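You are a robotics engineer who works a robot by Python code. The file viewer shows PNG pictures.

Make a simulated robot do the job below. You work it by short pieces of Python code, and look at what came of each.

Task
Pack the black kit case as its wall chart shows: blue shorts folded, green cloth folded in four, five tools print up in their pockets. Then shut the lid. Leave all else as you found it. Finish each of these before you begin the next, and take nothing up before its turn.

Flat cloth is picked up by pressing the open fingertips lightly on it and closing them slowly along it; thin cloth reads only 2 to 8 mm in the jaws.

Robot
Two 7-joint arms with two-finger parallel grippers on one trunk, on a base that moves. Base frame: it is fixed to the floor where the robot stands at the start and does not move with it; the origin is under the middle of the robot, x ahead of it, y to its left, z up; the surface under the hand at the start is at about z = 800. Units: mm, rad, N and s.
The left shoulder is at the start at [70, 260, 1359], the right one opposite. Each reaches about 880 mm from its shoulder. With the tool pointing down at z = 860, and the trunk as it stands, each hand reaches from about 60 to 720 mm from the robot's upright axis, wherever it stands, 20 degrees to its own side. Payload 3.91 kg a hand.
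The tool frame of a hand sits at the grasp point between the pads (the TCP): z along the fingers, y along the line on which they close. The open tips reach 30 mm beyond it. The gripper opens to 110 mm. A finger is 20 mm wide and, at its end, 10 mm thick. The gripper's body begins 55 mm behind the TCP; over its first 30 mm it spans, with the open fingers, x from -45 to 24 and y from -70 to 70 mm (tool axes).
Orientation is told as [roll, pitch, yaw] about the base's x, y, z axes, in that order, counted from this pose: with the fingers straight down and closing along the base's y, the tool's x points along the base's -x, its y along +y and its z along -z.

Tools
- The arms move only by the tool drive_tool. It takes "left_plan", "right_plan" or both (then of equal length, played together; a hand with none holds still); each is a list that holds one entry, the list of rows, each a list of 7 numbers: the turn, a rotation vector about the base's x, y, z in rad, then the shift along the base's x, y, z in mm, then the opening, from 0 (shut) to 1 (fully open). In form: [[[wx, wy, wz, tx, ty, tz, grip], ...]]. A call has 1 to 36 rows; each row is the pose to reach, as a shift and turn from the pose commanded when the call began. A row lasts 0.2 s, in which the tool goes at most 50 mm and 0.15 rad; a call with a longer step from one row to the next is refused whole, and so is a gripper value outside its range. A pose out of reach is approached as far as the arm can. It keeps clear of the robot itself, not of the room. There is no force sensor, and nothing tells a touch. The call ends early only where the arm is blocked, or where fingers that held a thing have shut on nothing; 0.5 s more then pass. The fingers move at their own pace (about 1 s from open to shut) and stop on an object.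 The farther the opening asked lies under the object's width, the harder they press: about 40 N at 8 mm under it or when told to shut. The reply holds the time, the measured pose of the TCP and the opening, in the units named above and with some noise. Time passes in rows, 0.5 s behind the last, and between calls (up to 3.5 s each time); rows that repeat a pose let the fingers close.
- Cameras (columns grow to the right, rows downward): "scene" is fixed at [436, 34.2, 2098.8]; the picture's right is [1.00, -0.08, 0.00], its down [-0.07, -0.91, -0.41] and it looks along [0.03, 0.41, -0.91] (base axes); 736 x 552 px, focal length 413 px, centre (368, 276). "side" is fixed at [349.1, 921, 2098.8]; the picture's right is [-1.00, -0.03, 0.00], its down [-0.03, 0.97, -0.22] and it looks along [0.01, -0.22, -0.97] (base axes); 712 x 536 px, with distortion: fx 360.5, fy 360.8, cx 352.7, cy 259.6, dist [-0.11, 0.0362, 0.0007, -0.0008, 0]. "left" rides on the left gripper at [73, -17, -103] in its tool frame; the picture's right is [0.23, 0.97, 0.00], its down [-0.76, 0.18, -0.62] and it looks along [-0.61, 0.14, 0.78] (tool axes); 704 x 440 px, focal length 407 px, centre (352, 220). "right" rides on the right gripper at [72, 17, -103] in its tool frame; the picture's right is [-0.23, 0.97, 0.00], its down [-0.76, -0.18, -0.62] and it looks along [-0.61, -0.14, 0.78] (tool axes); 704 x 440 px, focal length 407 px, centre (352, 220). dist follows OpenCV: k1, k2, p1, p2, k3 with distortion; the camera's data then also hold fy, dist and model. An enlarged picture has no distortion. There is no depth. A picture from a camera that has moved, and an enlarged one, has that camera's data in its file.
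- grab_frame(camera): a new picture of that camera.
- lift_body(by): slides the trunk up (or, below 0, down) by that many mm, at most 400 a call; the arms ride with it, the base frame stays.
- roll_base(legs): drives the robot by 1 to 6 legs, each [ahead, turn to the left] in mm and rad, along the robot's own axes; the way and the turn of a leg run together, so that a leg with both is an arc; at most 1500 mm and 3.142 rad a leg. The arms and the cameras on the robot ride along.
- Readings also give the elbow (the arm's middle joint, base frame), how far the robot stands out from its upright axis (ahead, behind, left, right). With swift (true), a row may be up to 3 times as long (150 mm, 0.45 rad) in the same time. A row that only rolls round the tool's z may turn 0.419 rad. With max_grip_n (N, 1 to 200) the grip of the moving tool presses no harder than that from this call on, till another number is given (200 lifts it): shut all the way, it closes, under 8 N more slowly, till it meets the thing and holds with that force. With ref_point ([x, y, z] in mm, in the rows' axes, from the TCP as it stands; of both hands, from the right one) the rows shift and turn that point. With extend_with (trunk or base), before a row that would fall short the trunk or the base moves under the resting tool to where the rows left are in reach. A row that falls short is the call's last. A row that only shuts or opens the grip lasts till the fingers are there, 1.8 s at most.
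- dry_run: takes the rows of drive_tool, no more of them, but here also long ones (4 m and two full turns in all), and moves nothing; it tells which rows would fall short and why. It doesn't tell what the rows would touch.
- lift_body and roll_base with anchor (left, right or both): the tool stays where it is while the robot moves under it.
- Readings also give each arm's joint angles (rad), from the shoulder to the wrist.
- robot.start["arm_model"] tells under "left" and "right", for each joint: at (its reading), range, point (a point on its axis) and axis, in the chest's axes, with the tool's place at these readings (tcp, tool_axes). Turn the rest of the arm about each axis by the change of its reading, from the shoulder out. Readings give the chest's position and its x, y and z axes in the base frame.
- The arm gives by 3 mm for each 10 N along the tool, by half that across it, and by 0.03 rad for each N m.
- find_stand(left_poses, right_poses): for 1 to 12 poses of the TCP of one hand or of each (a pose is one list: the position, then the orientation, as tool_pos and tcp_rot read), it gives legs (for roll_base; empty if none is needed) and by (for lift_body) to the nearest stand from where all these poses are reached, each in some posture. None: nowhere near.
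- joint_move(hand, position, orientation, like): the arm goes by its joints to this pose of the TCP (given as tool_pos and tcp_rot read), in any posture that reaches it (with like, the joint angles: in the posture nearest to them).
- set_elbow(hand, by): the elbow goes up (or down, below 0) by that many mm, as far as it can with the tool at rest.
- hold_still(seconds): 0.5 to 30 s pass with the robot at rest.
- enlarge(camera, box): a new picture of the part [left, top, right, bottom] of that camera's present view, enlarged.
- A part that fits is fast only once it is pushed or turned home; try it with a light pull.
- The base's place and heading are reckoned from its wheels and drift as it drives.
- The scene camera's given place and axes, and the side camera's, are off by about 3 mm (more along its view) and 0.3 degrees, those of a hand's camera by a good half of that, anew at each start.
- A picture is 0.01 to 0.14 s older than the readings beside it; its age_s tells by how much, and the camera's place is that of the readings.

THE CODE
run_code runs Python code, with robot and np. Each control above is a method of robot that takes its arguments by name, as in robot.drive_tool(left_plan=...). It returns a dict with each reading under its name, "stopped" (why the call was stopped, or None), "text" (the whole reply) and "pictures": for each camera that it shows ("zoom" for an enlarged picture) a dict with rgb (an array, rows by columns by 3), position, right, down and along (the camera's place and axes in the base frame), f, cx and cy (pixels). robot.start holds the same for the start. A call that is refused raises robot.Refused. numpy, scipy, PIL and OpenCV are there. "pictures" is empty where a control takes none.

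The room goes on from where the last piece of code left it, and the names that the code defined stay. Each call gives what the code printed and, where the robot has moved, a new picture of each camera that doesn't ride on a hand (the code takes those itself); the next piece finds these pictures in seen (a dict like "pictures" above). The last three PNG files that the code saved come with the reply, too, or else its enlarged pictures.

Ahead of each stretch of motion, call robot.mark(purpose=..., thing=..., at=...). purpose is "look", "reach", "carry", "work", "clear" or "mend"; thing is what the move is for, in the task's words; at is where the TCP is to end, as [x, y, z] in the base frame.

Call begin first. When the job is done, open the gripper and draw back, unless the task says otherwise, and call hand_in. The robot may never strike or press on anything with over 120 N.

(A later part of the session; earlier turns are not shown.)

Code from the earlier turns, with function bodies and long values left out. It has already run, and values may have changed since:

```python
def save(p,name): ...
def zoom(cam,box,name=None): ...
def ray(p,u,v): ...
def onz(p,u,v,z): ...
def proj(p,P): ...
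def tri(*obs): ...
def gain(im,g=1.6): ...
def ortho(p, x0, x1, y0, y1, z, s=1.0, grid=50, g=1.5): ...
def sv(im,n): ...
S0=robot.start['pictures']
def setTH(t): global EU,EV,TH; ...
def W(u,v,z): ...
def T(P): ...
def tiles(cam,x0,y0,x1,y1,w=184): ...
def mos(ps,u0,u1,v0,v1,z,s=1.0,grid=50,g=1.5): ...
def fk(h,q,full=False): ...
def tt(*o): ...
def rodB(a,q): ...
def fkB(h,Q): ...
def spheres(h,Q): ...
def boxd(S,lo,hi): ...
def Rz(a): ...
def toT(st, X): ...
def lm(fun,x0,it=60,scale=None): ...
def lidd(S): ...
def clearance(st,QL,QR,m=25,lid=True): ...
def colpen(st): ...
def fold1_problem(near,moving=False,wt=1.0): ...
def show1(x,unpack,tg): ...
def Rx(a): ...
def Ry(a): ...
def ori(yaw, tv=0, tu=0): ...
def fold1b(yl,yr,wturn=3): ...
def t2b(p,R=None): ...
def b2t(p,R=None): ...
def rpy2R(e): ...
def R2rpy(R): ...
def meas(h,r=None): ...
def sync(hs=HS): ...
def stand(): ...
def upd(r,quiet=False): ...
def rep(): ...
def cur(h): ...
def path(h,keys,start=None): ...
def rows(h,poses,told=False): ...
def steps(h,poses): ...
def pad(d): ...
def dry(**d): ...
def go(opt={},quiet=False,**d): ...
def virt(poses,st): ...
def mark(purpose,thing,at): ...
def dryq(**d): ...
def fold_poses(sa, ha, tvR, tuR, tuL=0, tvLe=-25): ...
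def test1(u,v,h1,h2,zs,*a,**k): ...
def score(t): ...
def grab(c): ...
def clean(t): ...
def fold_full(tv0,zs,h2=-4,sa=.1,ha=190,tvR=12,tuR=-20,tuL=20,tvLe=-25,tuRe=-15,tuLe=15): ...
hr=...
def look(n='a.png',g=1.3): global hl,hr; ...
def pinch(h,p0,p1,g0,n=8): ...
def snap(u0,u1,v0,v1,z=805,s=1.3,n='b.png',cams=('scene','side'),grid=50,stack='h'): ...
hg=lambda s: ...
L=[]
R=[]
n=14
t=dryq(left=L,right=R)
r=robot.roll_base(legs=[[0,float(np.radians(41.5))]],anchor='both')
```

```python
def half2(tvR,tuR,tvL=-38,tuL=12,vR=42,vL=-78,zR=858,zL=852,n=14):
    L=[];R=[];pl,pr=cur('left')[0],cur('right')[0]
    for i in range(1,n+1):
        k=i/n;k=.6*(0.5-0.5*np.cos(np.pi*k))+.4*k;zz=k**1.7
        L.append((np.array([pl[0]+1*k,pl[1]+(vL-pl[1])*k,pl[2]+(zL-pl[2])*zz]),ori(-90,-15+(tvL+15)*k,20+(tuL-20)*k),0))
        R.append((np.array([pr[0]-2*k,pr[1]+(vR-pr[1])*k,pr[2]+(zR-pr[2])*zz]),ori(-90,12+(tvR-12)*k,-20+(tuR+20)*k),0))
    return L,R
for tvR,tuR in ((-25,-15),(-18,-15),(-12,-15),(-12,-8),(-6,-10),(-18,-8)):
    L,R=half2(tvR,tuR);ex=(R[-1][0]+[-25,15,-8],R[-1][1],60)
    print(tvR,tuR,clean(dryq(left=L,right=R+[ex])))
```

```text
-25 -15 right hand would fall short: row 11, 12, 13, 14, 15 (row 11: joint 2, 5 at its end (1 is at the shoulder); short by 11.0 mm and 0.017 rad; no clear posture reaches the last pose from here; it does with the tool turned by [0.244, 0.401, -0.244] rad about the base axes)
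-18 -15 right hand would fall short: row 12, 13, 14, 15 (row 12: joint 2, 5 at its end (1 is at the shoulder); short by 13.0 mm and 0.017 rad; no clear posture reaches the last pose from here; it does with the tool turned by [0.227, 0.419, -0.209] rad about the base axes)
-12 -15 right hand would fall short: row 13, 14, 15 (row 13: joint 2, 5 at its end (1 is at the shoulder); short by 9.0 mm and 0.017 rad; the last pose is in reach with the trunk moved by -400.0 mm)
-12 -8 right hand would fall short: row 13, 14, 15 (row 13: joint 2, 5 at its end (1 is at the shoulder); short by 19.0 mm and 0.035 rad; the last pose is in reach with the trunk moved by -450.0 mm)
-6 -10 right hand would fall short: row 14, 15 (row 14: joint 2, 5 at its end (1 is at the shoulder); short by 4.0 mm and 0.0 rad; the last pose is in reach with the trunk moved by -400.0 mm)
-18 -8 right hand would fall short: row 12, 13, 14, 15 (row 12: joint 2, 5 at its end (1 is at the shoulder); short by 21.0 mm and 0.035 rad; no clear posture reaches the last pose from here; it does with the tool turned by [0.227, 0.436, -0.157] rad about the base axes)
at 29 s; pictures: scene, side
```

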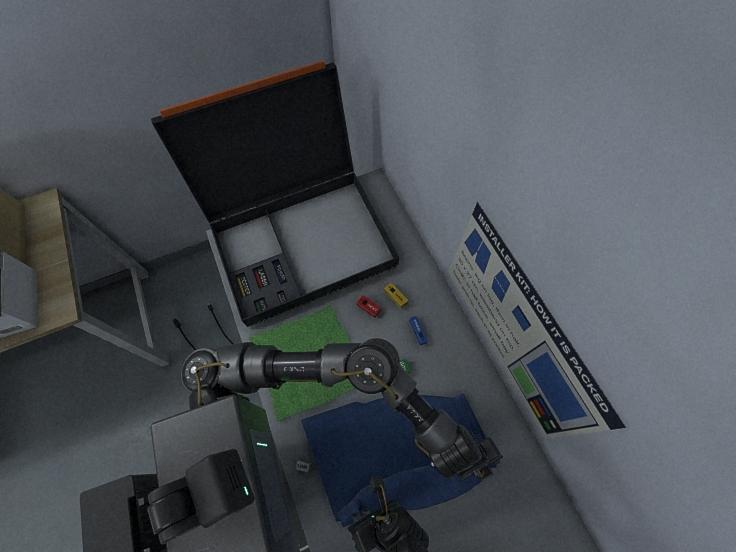

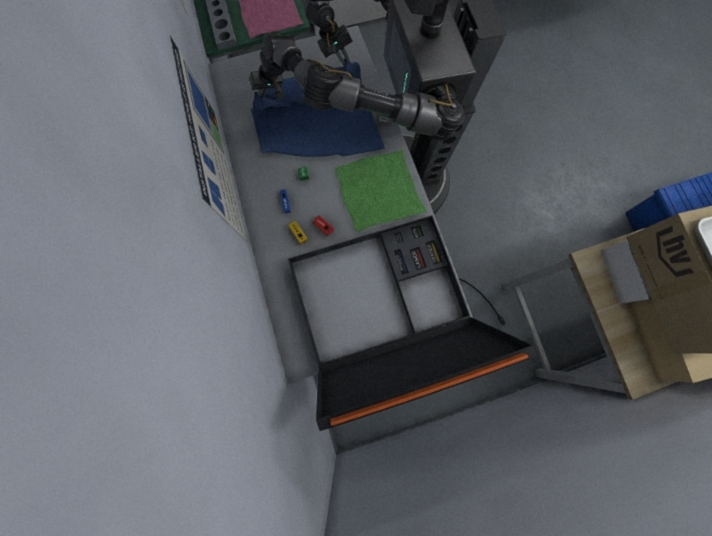

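```python
L,R=half2(0,-18,vR=38,vL=-80,zR=866,zL=858);ex=(R[-1][0]+[-25,20,-15],R[-1][1],60)
t=dryq(left=L,right=R+[ex]);print(t,steps('left',L),steps('right',R))
if 'every row' in t:
    mark('work','blue shorts',R[-1][0]);go(left=L,right=R);look()
    _=snap(200,820,-330,150,s=1.4)
```

```text
every row is in reach (np.float64(17.3), np.float64(0.041)) (np.float64(29.3), np.float64(0.02))
left at [685.2 -78.3 856.3] err [ 0.2  1.7 -1.7] rot err 0.004 open 4.2 q [ 1.56  0.37 -1.86  1.58 -0.6  -0.03  1.33]
right at [361.9  39.2 864.1] err [ 0.9  1.2 -1.9] rot err 0.004 open 6.5 q [ 1.75 -0.34 -1.83  1.78 -1.07  0.38 -1.06]
stand [ 77.6 -44.9] -4.3 1142.0 t 32.2
at 32 s; pictures: scene, side, a.png, b.png
```

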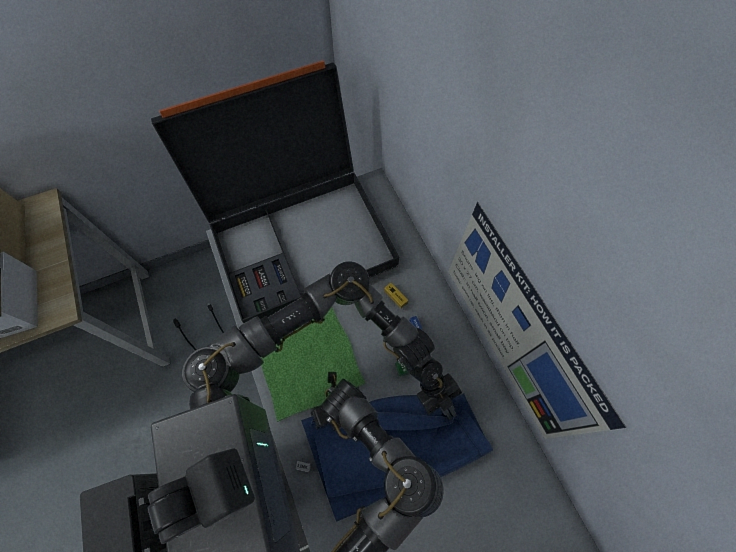

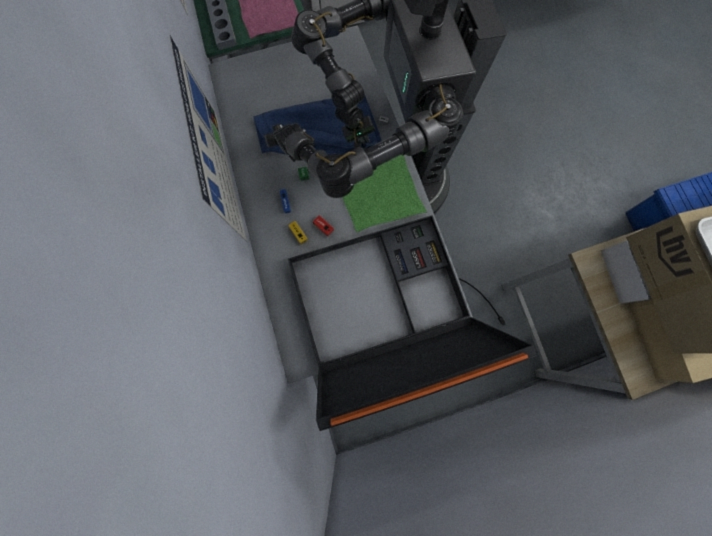

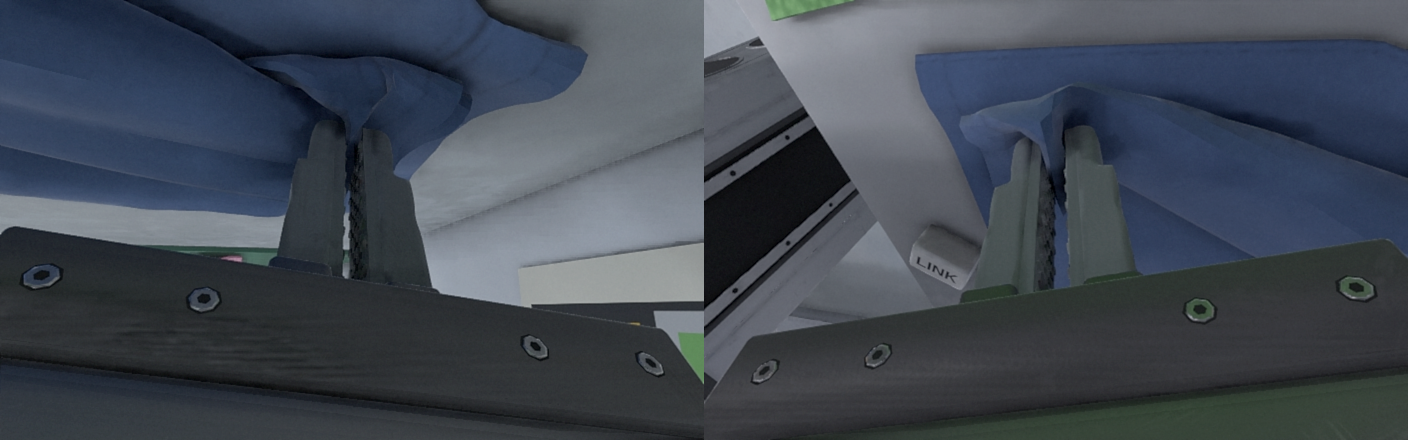

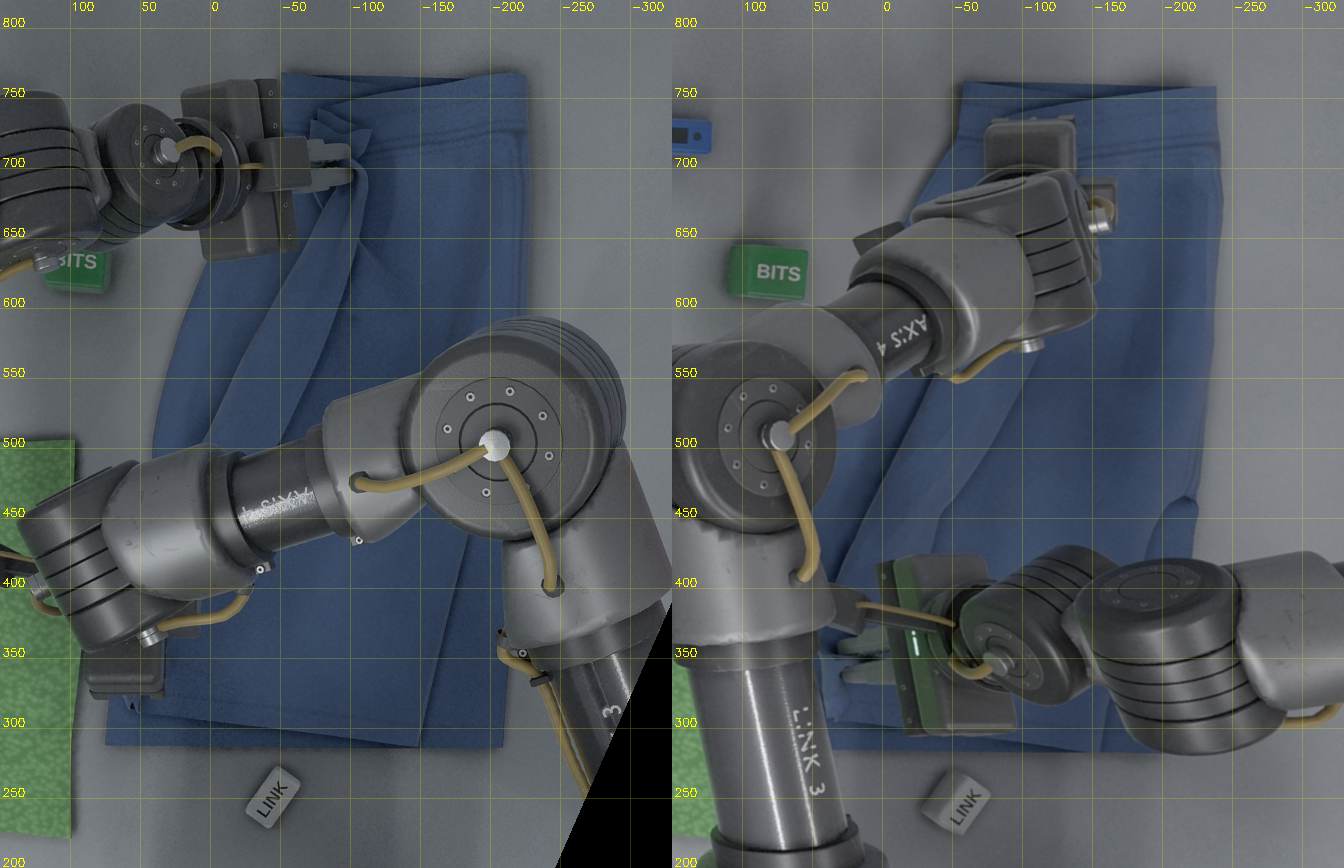

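```python
def P_(X,g=0): return [(np.array(p,float),R_,g) for p,R_ in X]
s=stand()
for h2,tvR,tvL in ((16,-40,-55),(20,-45,-55),(12,-35,-50),(24,-50,-55)):
    L=[((685,-150,950),ori(-90,-28,16)),((684,-245,982),ori(-90,-22,22)),((684,-175,950),ori(-90,-42,18))]
    R=[((362,-80,1010),ori(-90,5,-20)),((363,-232,1085),ori(-90,10,-20)),((362,-110,1015),ori(-90,-15,-20))]
    L+=[L[-1]]*2+[((690,-100,862),ori(-90,tvL,5)),((712,-80,880),ori(-90,tvL,5)),((712,-50,930),ori(-90,tvL,5))]
    R+=[R[-1]]*2+[((355,0,865),ori(-90,tvR,-8)),((335,25,875),ori(-90,tvR,-8)),((335,50,925),ori(-90,tvR,-8))]
    A=s.copy();A2=s.copy();A2[2]=np.radians(h2);sts=np.array([A]*3+[(A+A2)/2]+[A2]*4)
    print(h2,tvR,tvL,clean(dryq(left=virt(P_(L),sts),right=virt(P_(R),sts))))
```

```text
16 -40 -55 left hand would fall short: row 8 (row 8: the arm would meet the other arm; short by 50.0 mm and 0.0 rad; another posture of the arm reaches the last pose)
right hand would fall short: row 6, 7, 8 (row 6: the arm would meet the other arm; short by 5.0 mm and 0.017 rad; the last pose is in reach with the trunk moved by -300.0 mm)
20 -45 -55 left hand would fall short: row 7 (row 7: the arm would meet the other arm; short by 24.0 mm and 0.0 rad; the last pose is in reach with the trunk moved by -150.0 mm)
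right hand would fall short: row 6, 7, 8 (row 6: the arm would meet the robot's body; short by 29.0 mm and 0.087 rad; the last pose is in reach with the trunk moved by -250.0 mm)
12 -35 -50 right hand would fall short: row 7, 8 (row 7: joint 2, 5 at its end (1 is at the shoulder); short by 32.0 mm and 0.0 rad; the last pose is in reach with the trunk moved by -350.0 mm)
24 -50 -55 left hand would fall short: row 5, 6, 7 (row 5: joint 2 at its end (1 is at the shoulder); short by 42.0 mm and 0.07 rad; the last pose is in reach with the trunk moved by -200.0 mm)
right hand would fall short: row 5, 6, 7, 8 (row 5: joint 4 at its end (1 is at the shoulder); short by 24.0 mm and 0.087 rad; the last pose is in reach with the trunk moved by -200.0 mm)
at 32 s; pictures: scene, side
```

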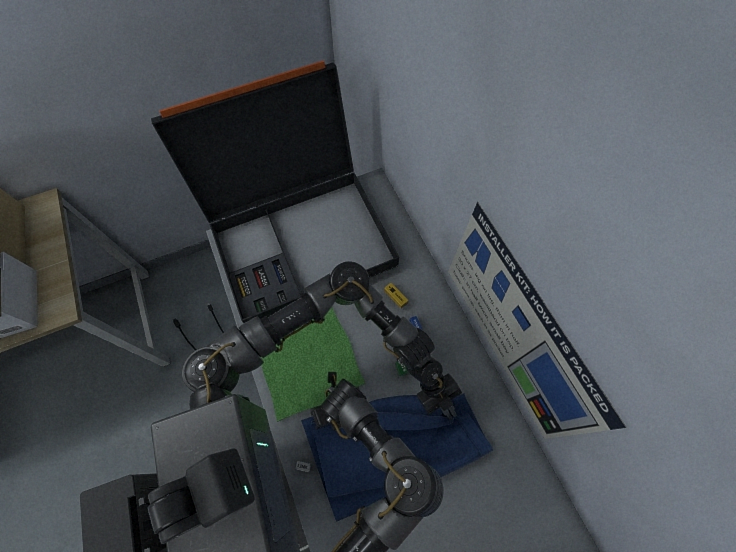

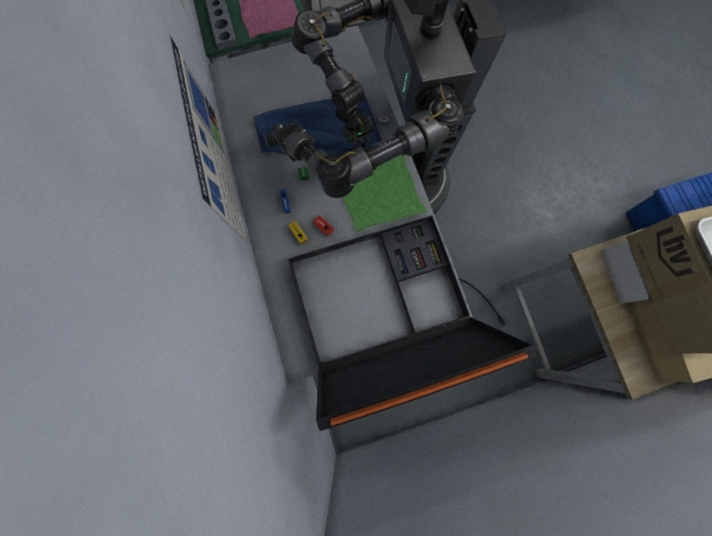

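```python
L=path('left',[(5,(685,-135,935),ori(-90,-30,16)),(12,(684,-243,980),ori(-90,-22,22))])
R=path('right',[(5,(362,-60,985),ori(-90,4,-19)),(12,(363,-232,1083),ori(-90,10,-20))])
t=dryq(left=L,right=R);print(t,steps('left',L),steps('right',R))
if 'every row' in t:
    mark('mend','blue shorts',R[-1][0]);go(left=L,right=R);look()
    _=snap(200,820,-380,100,s=1.4)
```

```text
every row is in reach (np.float64(21.1), np.float64(0.031)) (np.float64(32.7), np.float64(0.015))
left at [ 684.1 -243.5  978.6] err [ 0.1 -0.5 -1.4] rot err 0.004 open 4.2 q [ 1.86 -0.21 -1.84  1.18 -0.97  0.02  1.62]
right at [ 363.2 -233.4 1082. ] err [ 0.2 -1.4 -1. ] rot err 0.011 open 6.3 q [ 2.12  0.62 -1.51  2.38 -1.15  0.89 -1.22]
stand [ 77.6 -44.9] -4.3 1143.2 t 36.0
at 38 s; pictures: scene, side, a.png, b.png
```

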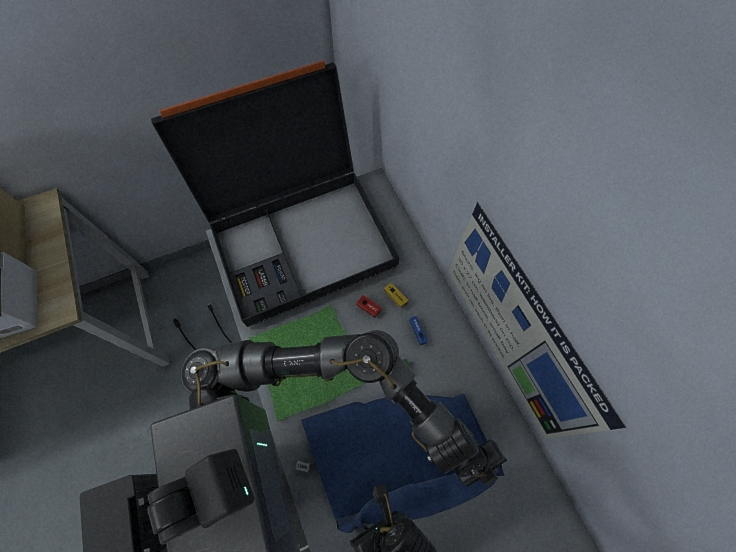

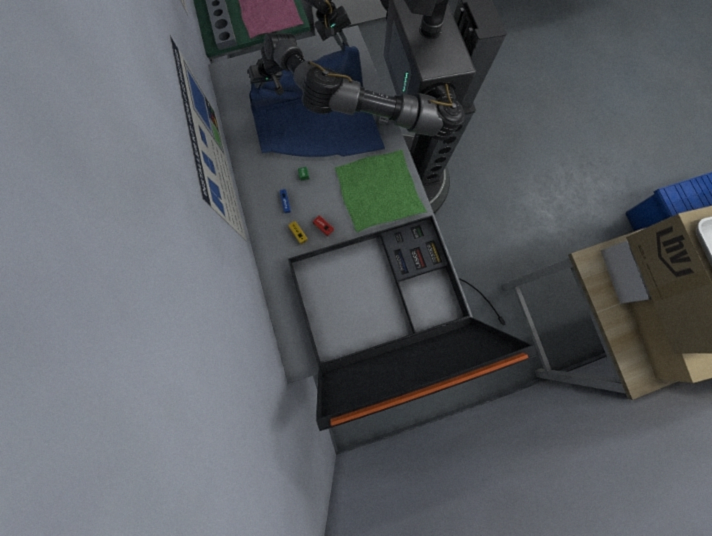

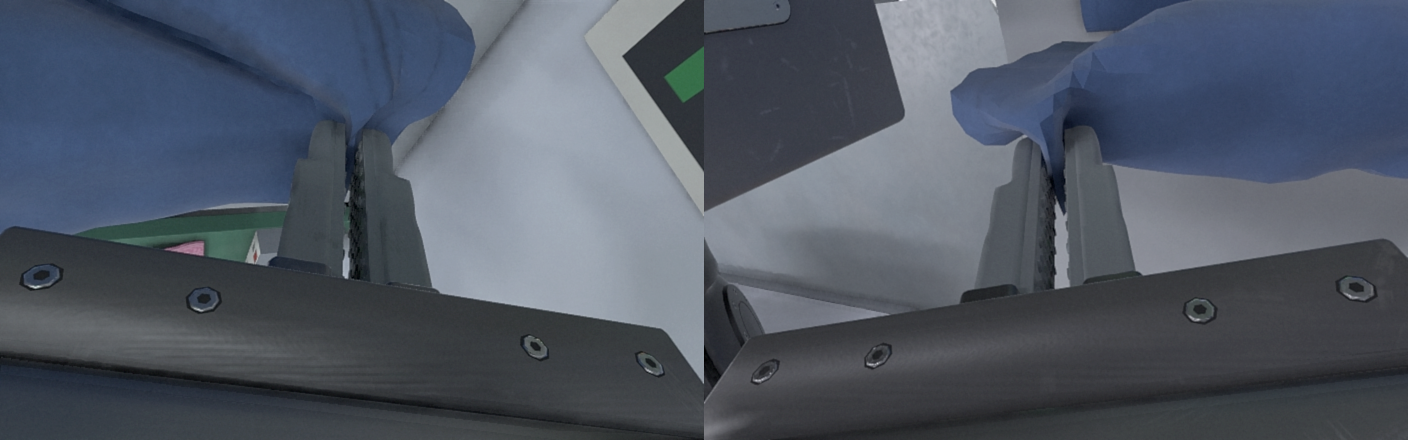

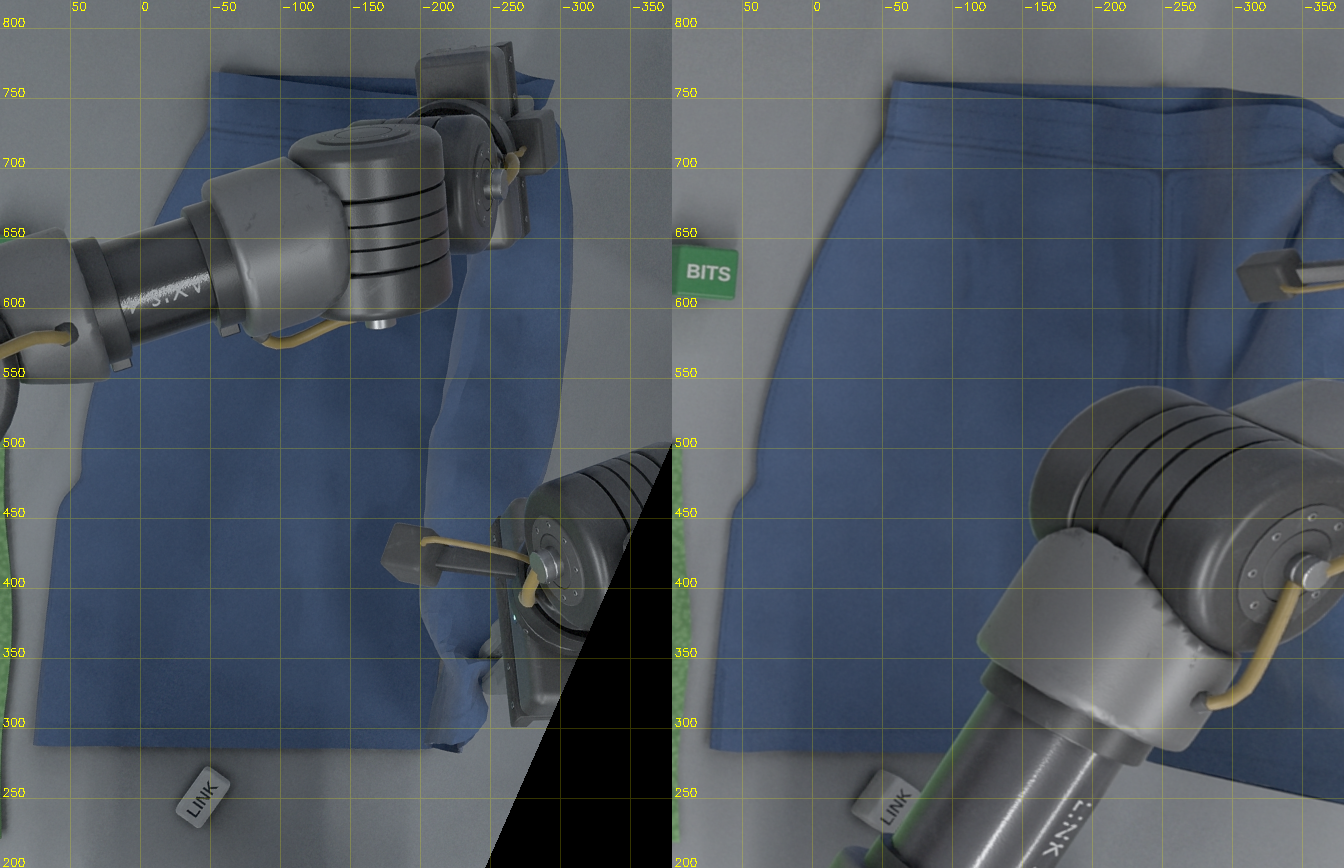

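```python
def half3(tvR,tvL,vR=-14,vL=-98,zR=868,zL=862,n=14):
    L=[];R=[];pl,pr=cur('left')[0],cur('right')[0]
    for i in range(1,n+1):
        k=i/n;k=.6*(0.5-0.5*np.cos(np.pi*k))+.4*k;zz=k**1.35
        L.append((np.array([pl[0]+4*k,pl[1]+(vL-pl[1])*k,pl[2]+(zL-pl[2])*zz]),ori(-90,-22+(tvL+22)*k,22-12*k),0))
        R.append((np.array([pr[0]-6*k,pr[1]+(vR-pr[1])*k,pr[2]+(zR-pr[2])*zz]),ori(-90,10+(tvR-10)*k,-20+3*k),0))
    return L,R
for tvR in (-28,-24,-20,-16,-12):
    L,R=half3(tvR,-54);t=dryq(left=L,right=R+[(R[-1][0]+[-15,8,10],R[-1][1],60)]);print(tvR,clean(t))
    if 'every row' in t: break
if 'every row' in t:
    mark('mend','blue shorts',R[-1][0]);go(left=L,right=R);look()
    _=snap(200,820,-330,150,s=1.4)
```

```text
-28 right hand would fall short: row 13, 14, 15 (row 13: joint 2, 5 at its end (1 is at the shoulder); short by 20.0 mm and 0.035 rad; the last pose is in reach with the trunk moved by -400.0 mm)
-24 right hand would fall short: row 13, 14, 15 (row 13: joint 2, 5 at its end (1 is at the shoulder); short by 6.0 mm and 0.017 rad; the last pose is in reach with the trunk moved by -350.0 mm)
-20 right hand would fall short: row 15 (row 15: joint 2, 5 at its end (1 is at the shoulder); short by 21.0 mm and 0.0 rad; the last pose is in reach with the trunk moved by -350.0 mm)
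-16 every row is in reach
left at [688.6 -97.1 861. ] err [ 0.6  0.9 -1. ] rot err 0.007 open 4.2 q [ 1.42  0.44 -1.78  1.53 -0.37  0.08  1.24]
right at [357.3 -12.9 867. ] err [ 0.3  1.1 -1. ] rot err 0.006 open 6.3 q [ 1.8  -0.4  -1.88  1.79 -1.22  0.52 -1.02]
stand [ 77.6 -44.9] -4.3 1142.7 t 41.8
at 42 s; pictures: scene, side, a.png, b.png
```

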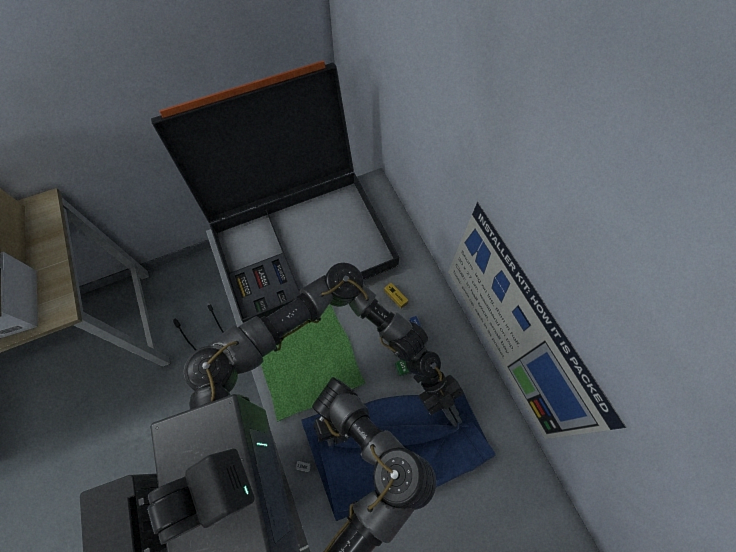

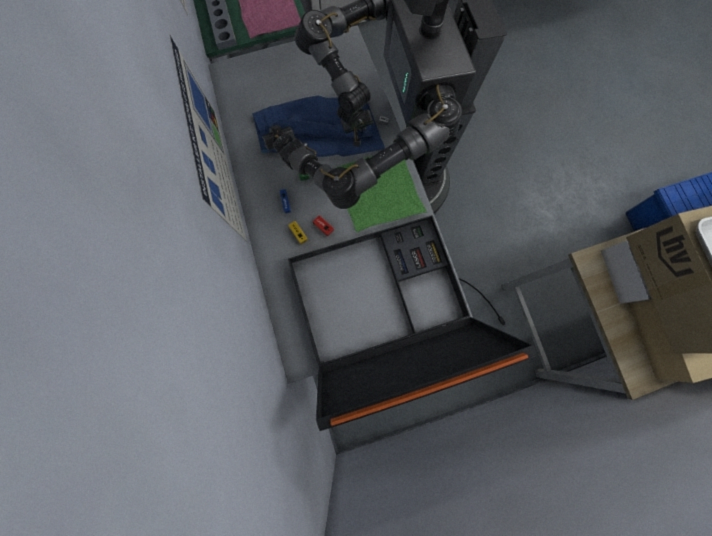

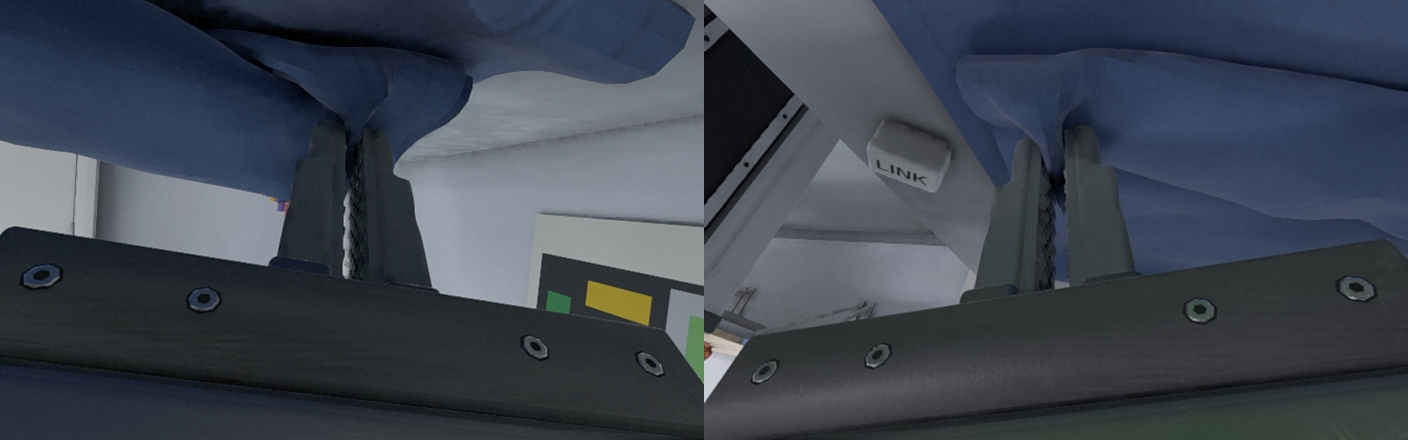

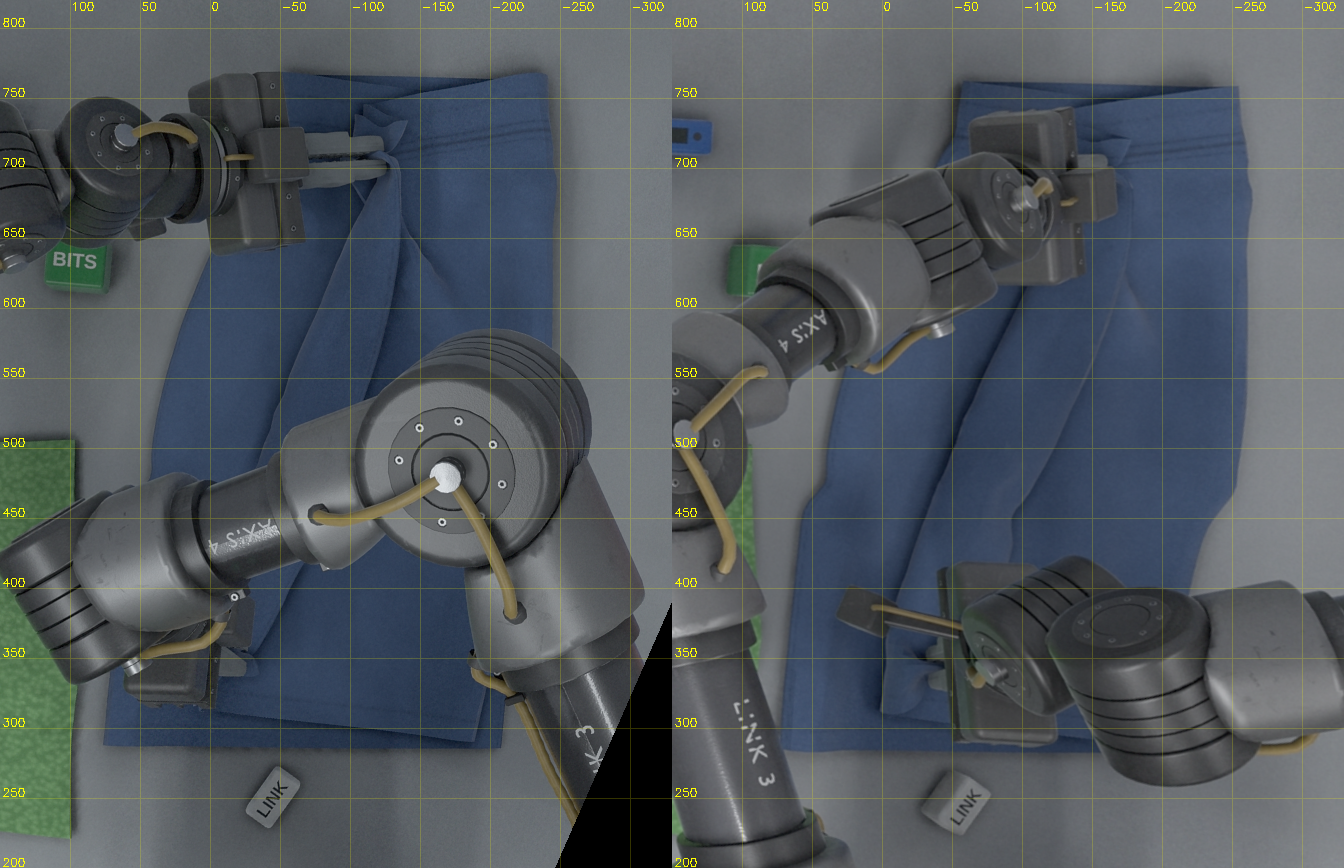

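```python
L=path('left',[(3,(700,-95,866),None,50),(5,(705,-80,882),None,62),(10,(690,-10,960),ori(-90,-35,10),64)])
R=path('right',[(3,(347,-10,872),None,50),(5,(343,-8,888),ori(-90,-12,-15),62),(10,(350,-20,965),ori(-90,0,-15),64)])
t=dryq(left=L,right=R);print(clean(t),steps('left',L),steps('right',R))
if 'every row' in t:
    mark('clear','blue shorts',R[-1][0]);go(left=L,right=R);look()
    _=snap(200,820,-330,150,s=1.4)
```

```text
every row is in reach (np.float64(27.3), np.float64(0.066)) (np.float64(20.4), np.float64(0.042))
left at [690.4  -8.9 958.3] err [ 0.4  1.1 -1.7] rot err 0.004 open 62.2 q [ 1.79  0.52 -1.85  1.67 -0.74  0.17  1.39]
right at [350.5 -19.5 964.4] err [ 0.5  0.5 -0.6] rot err 0.004 open 62.6 q [ 1.92 -0.15 -1.6   2.07 -1.16  0.47 -0.9 ]
stand [ 77.6 -44.9] -4.3 1143.0 t 44.8
at 45 s; pictures: scene, side, a.png, b.png
```

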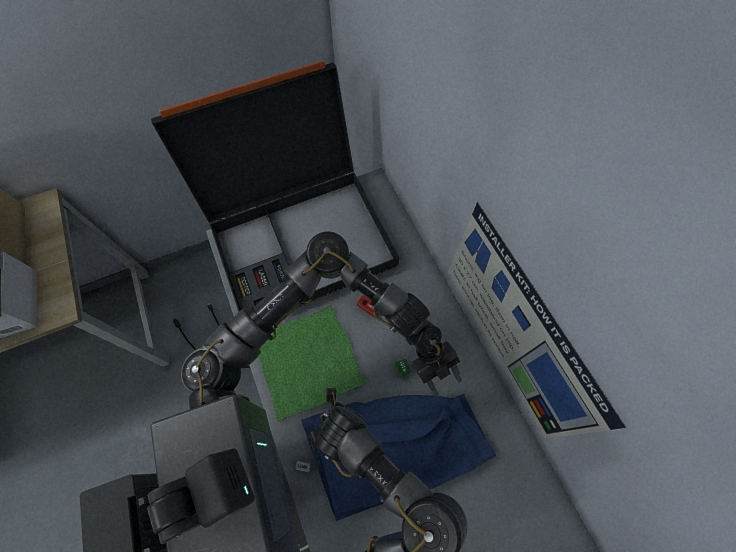

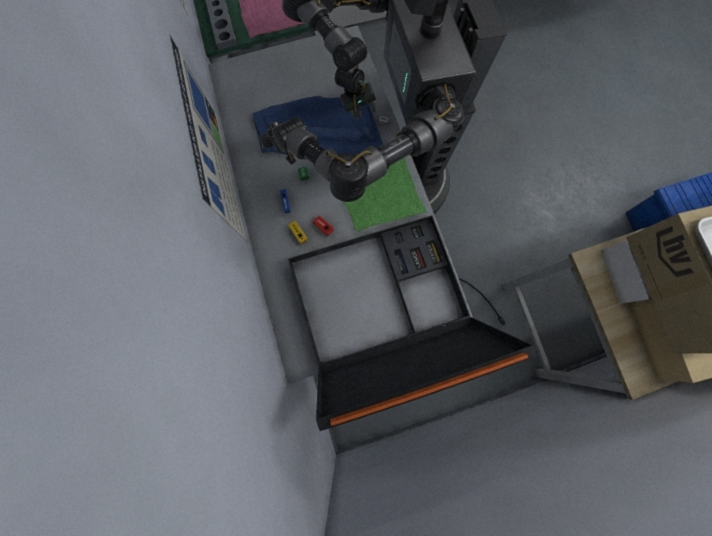

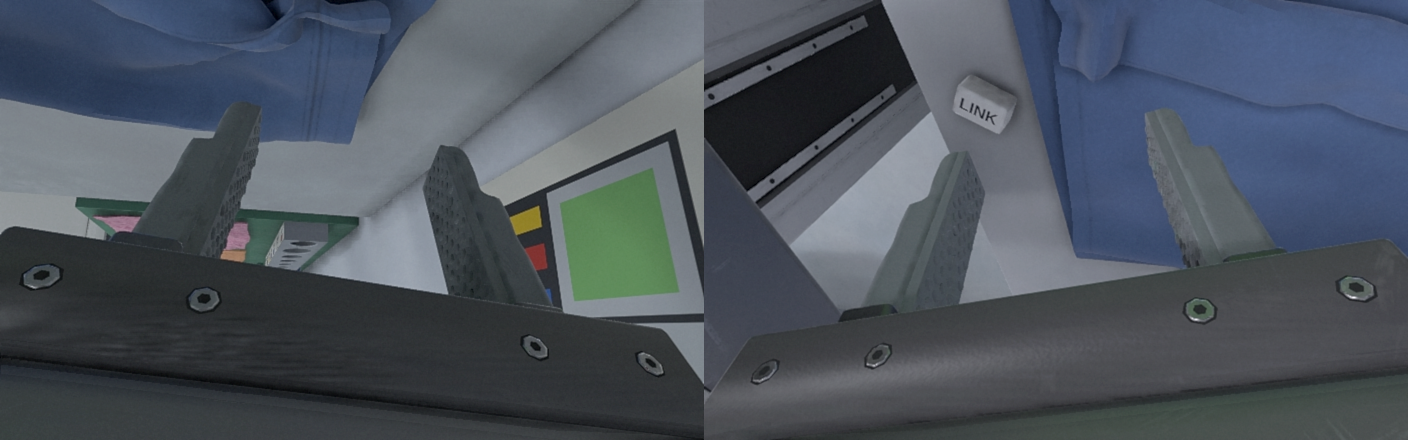

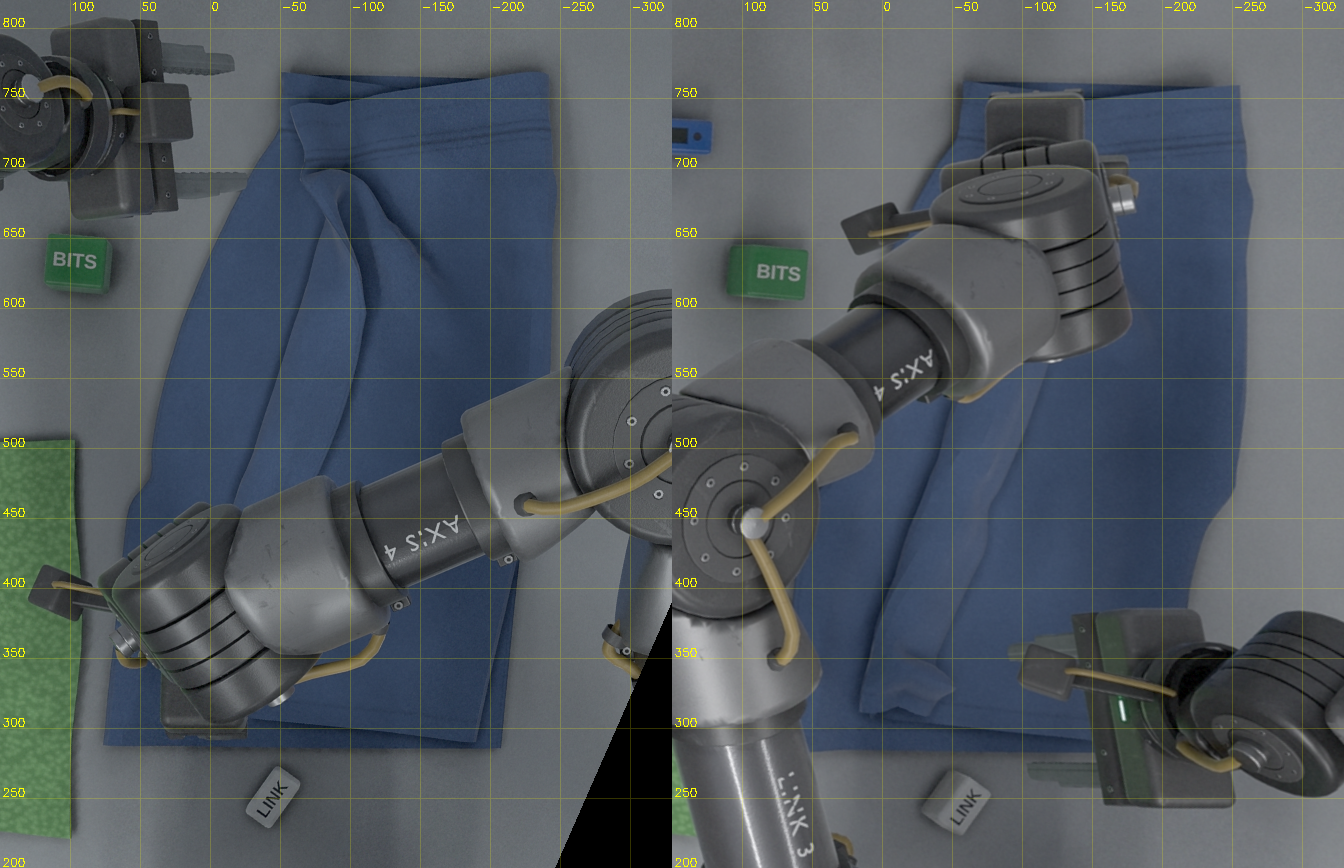

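```python
zs_=zoom('side',[290,100,390,175]);zr=zoom('right',[330,0,704,234]);zc_=zoom('scene',[350,380,480,478])
sv(np.hstack([gain(zs_['rgb'],1.8)[:535],gain(zc_['rgb'],1.8)[:535]]),'a.png');sv(gain(zr['rgb'],1.3),'b.png')
sv(np.hstack([mos(p,270,620,-220,100,812,1.6,20,1.5) for p in (zs_,zc_,hr)]),'c.png')
print(b2t(zr['position']),zs_['rgb'].shape)
```

```text
[ 394.35504555   51.88581745 1059.3       ] (539, 712, 3)
at 45 s; pictures: a.png, b.png, c.png
```

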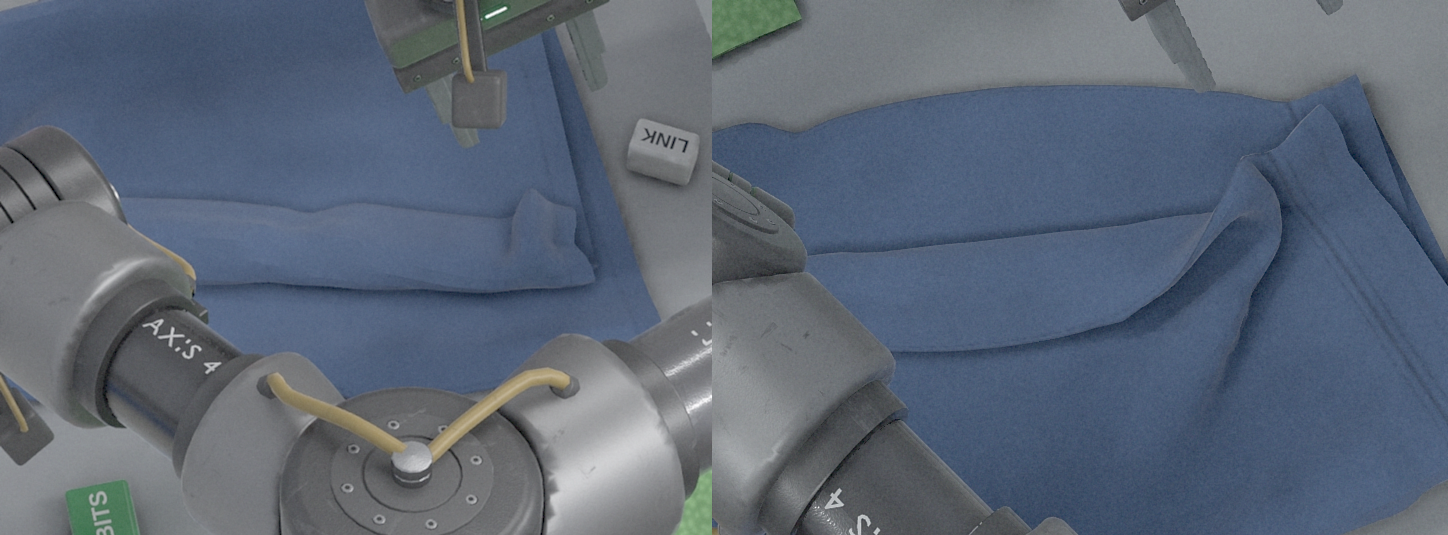

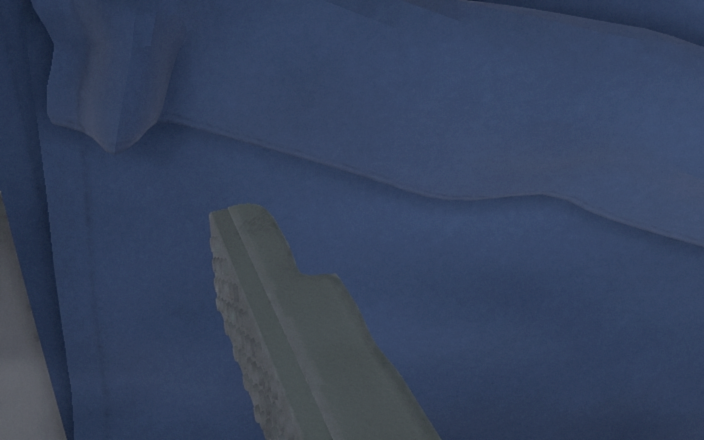

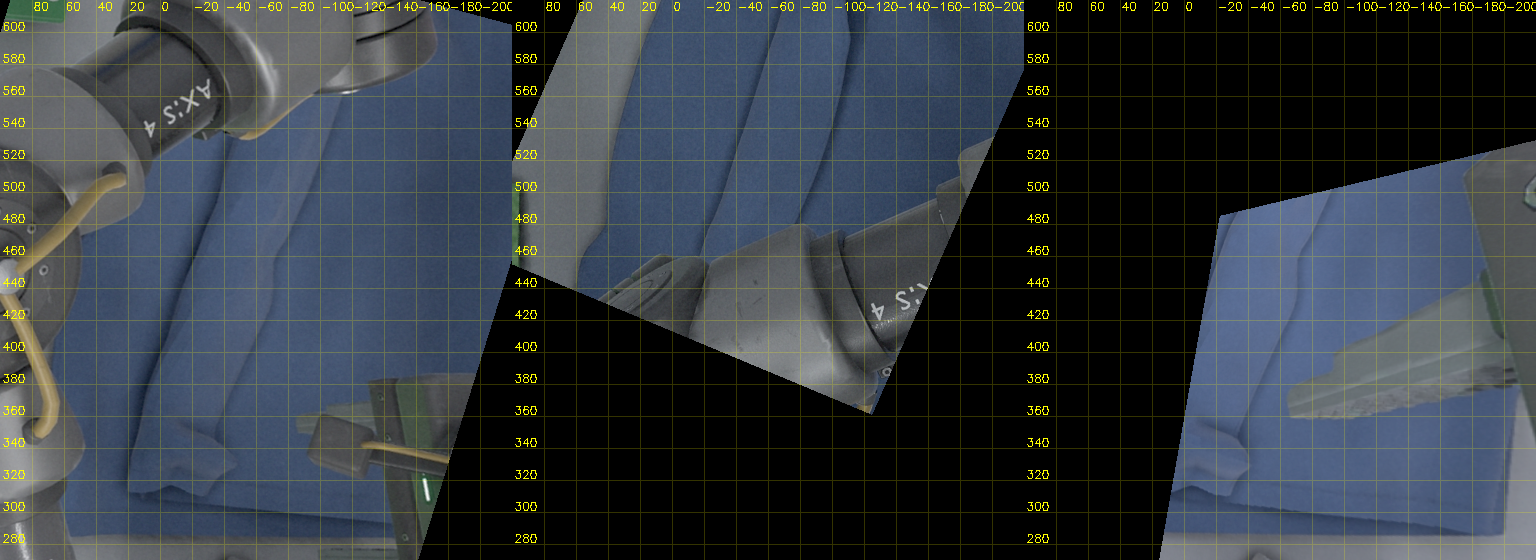

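```python
Rr=ori(-104);Rl=ori(-100,-10,-8)
R=path('right',[(6,(398,-100,872),Rr,108),(9,(400,-92,839.5),Rr,108),(12,(404,-45,839.5)),(18,(404,32,839.5),ori(-100,3,0)),(21,(402,58,850),ori(-98,12,0))])
L=path('left',[(6,(605,-135,880),Rl,16),(9,(604,-132,840.5),Rl,16),(12,(608,-90,840.5)),(18,(612,-14,840.5)),(21,(612,12,853))])
t=dryq(left=L,right=R);print(clean(t),steps('left',L),steps('right',R))
```

```text
every row is in reach (np.float64(42.8), np.float64(0.094)) (np.float64(31.5), np.float64(0.06))
at 45 s; pictures: scene, side
```

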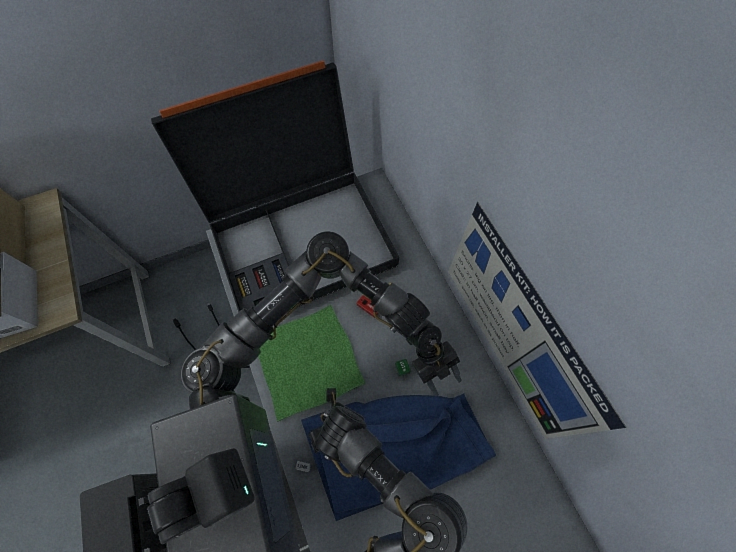

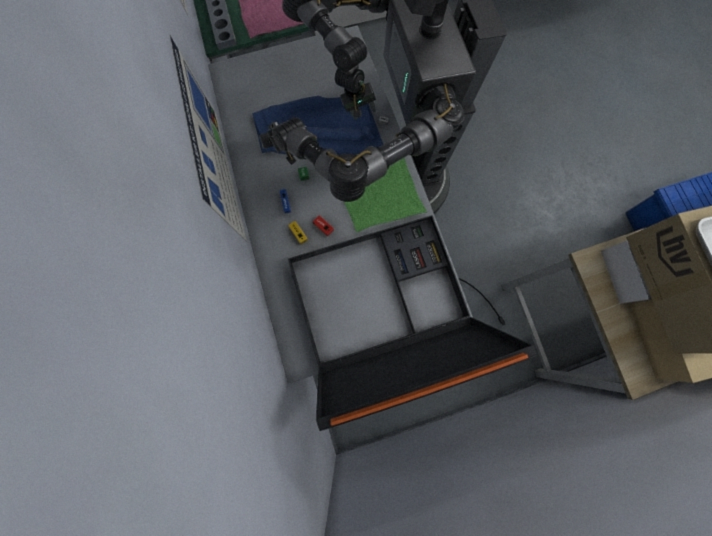

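```python
L=[(p+[-8,0,0],R_,g) for p,R_,g in L]
mark('mend','blue shorts',R[14][0]);go(left=L[:15],right=R[:15]);look()
_=snap(200,820,-330,150,s=1.4)
```

```text
left at [603.4 -49.3 839.3] err [ 0.7  0.2 -1.2] rot err 0.006 open 15.5 q [ 1.74  0.13 -2.05  1.53 -0.96  0.34  1.34]
right at [404.4  -2.8 838.6] err [ 0.4  0.6 -0.9] rot err 0.005 open 107.7 q [ 1.71 -0.27 -1.85  1.95 -1.2  -0.   -0.8 ]
stand [ 77.6 -44.9] -4.3 1141.0 t 48.4
at 48 s; pictures: scene, side, a.png, b.png
```

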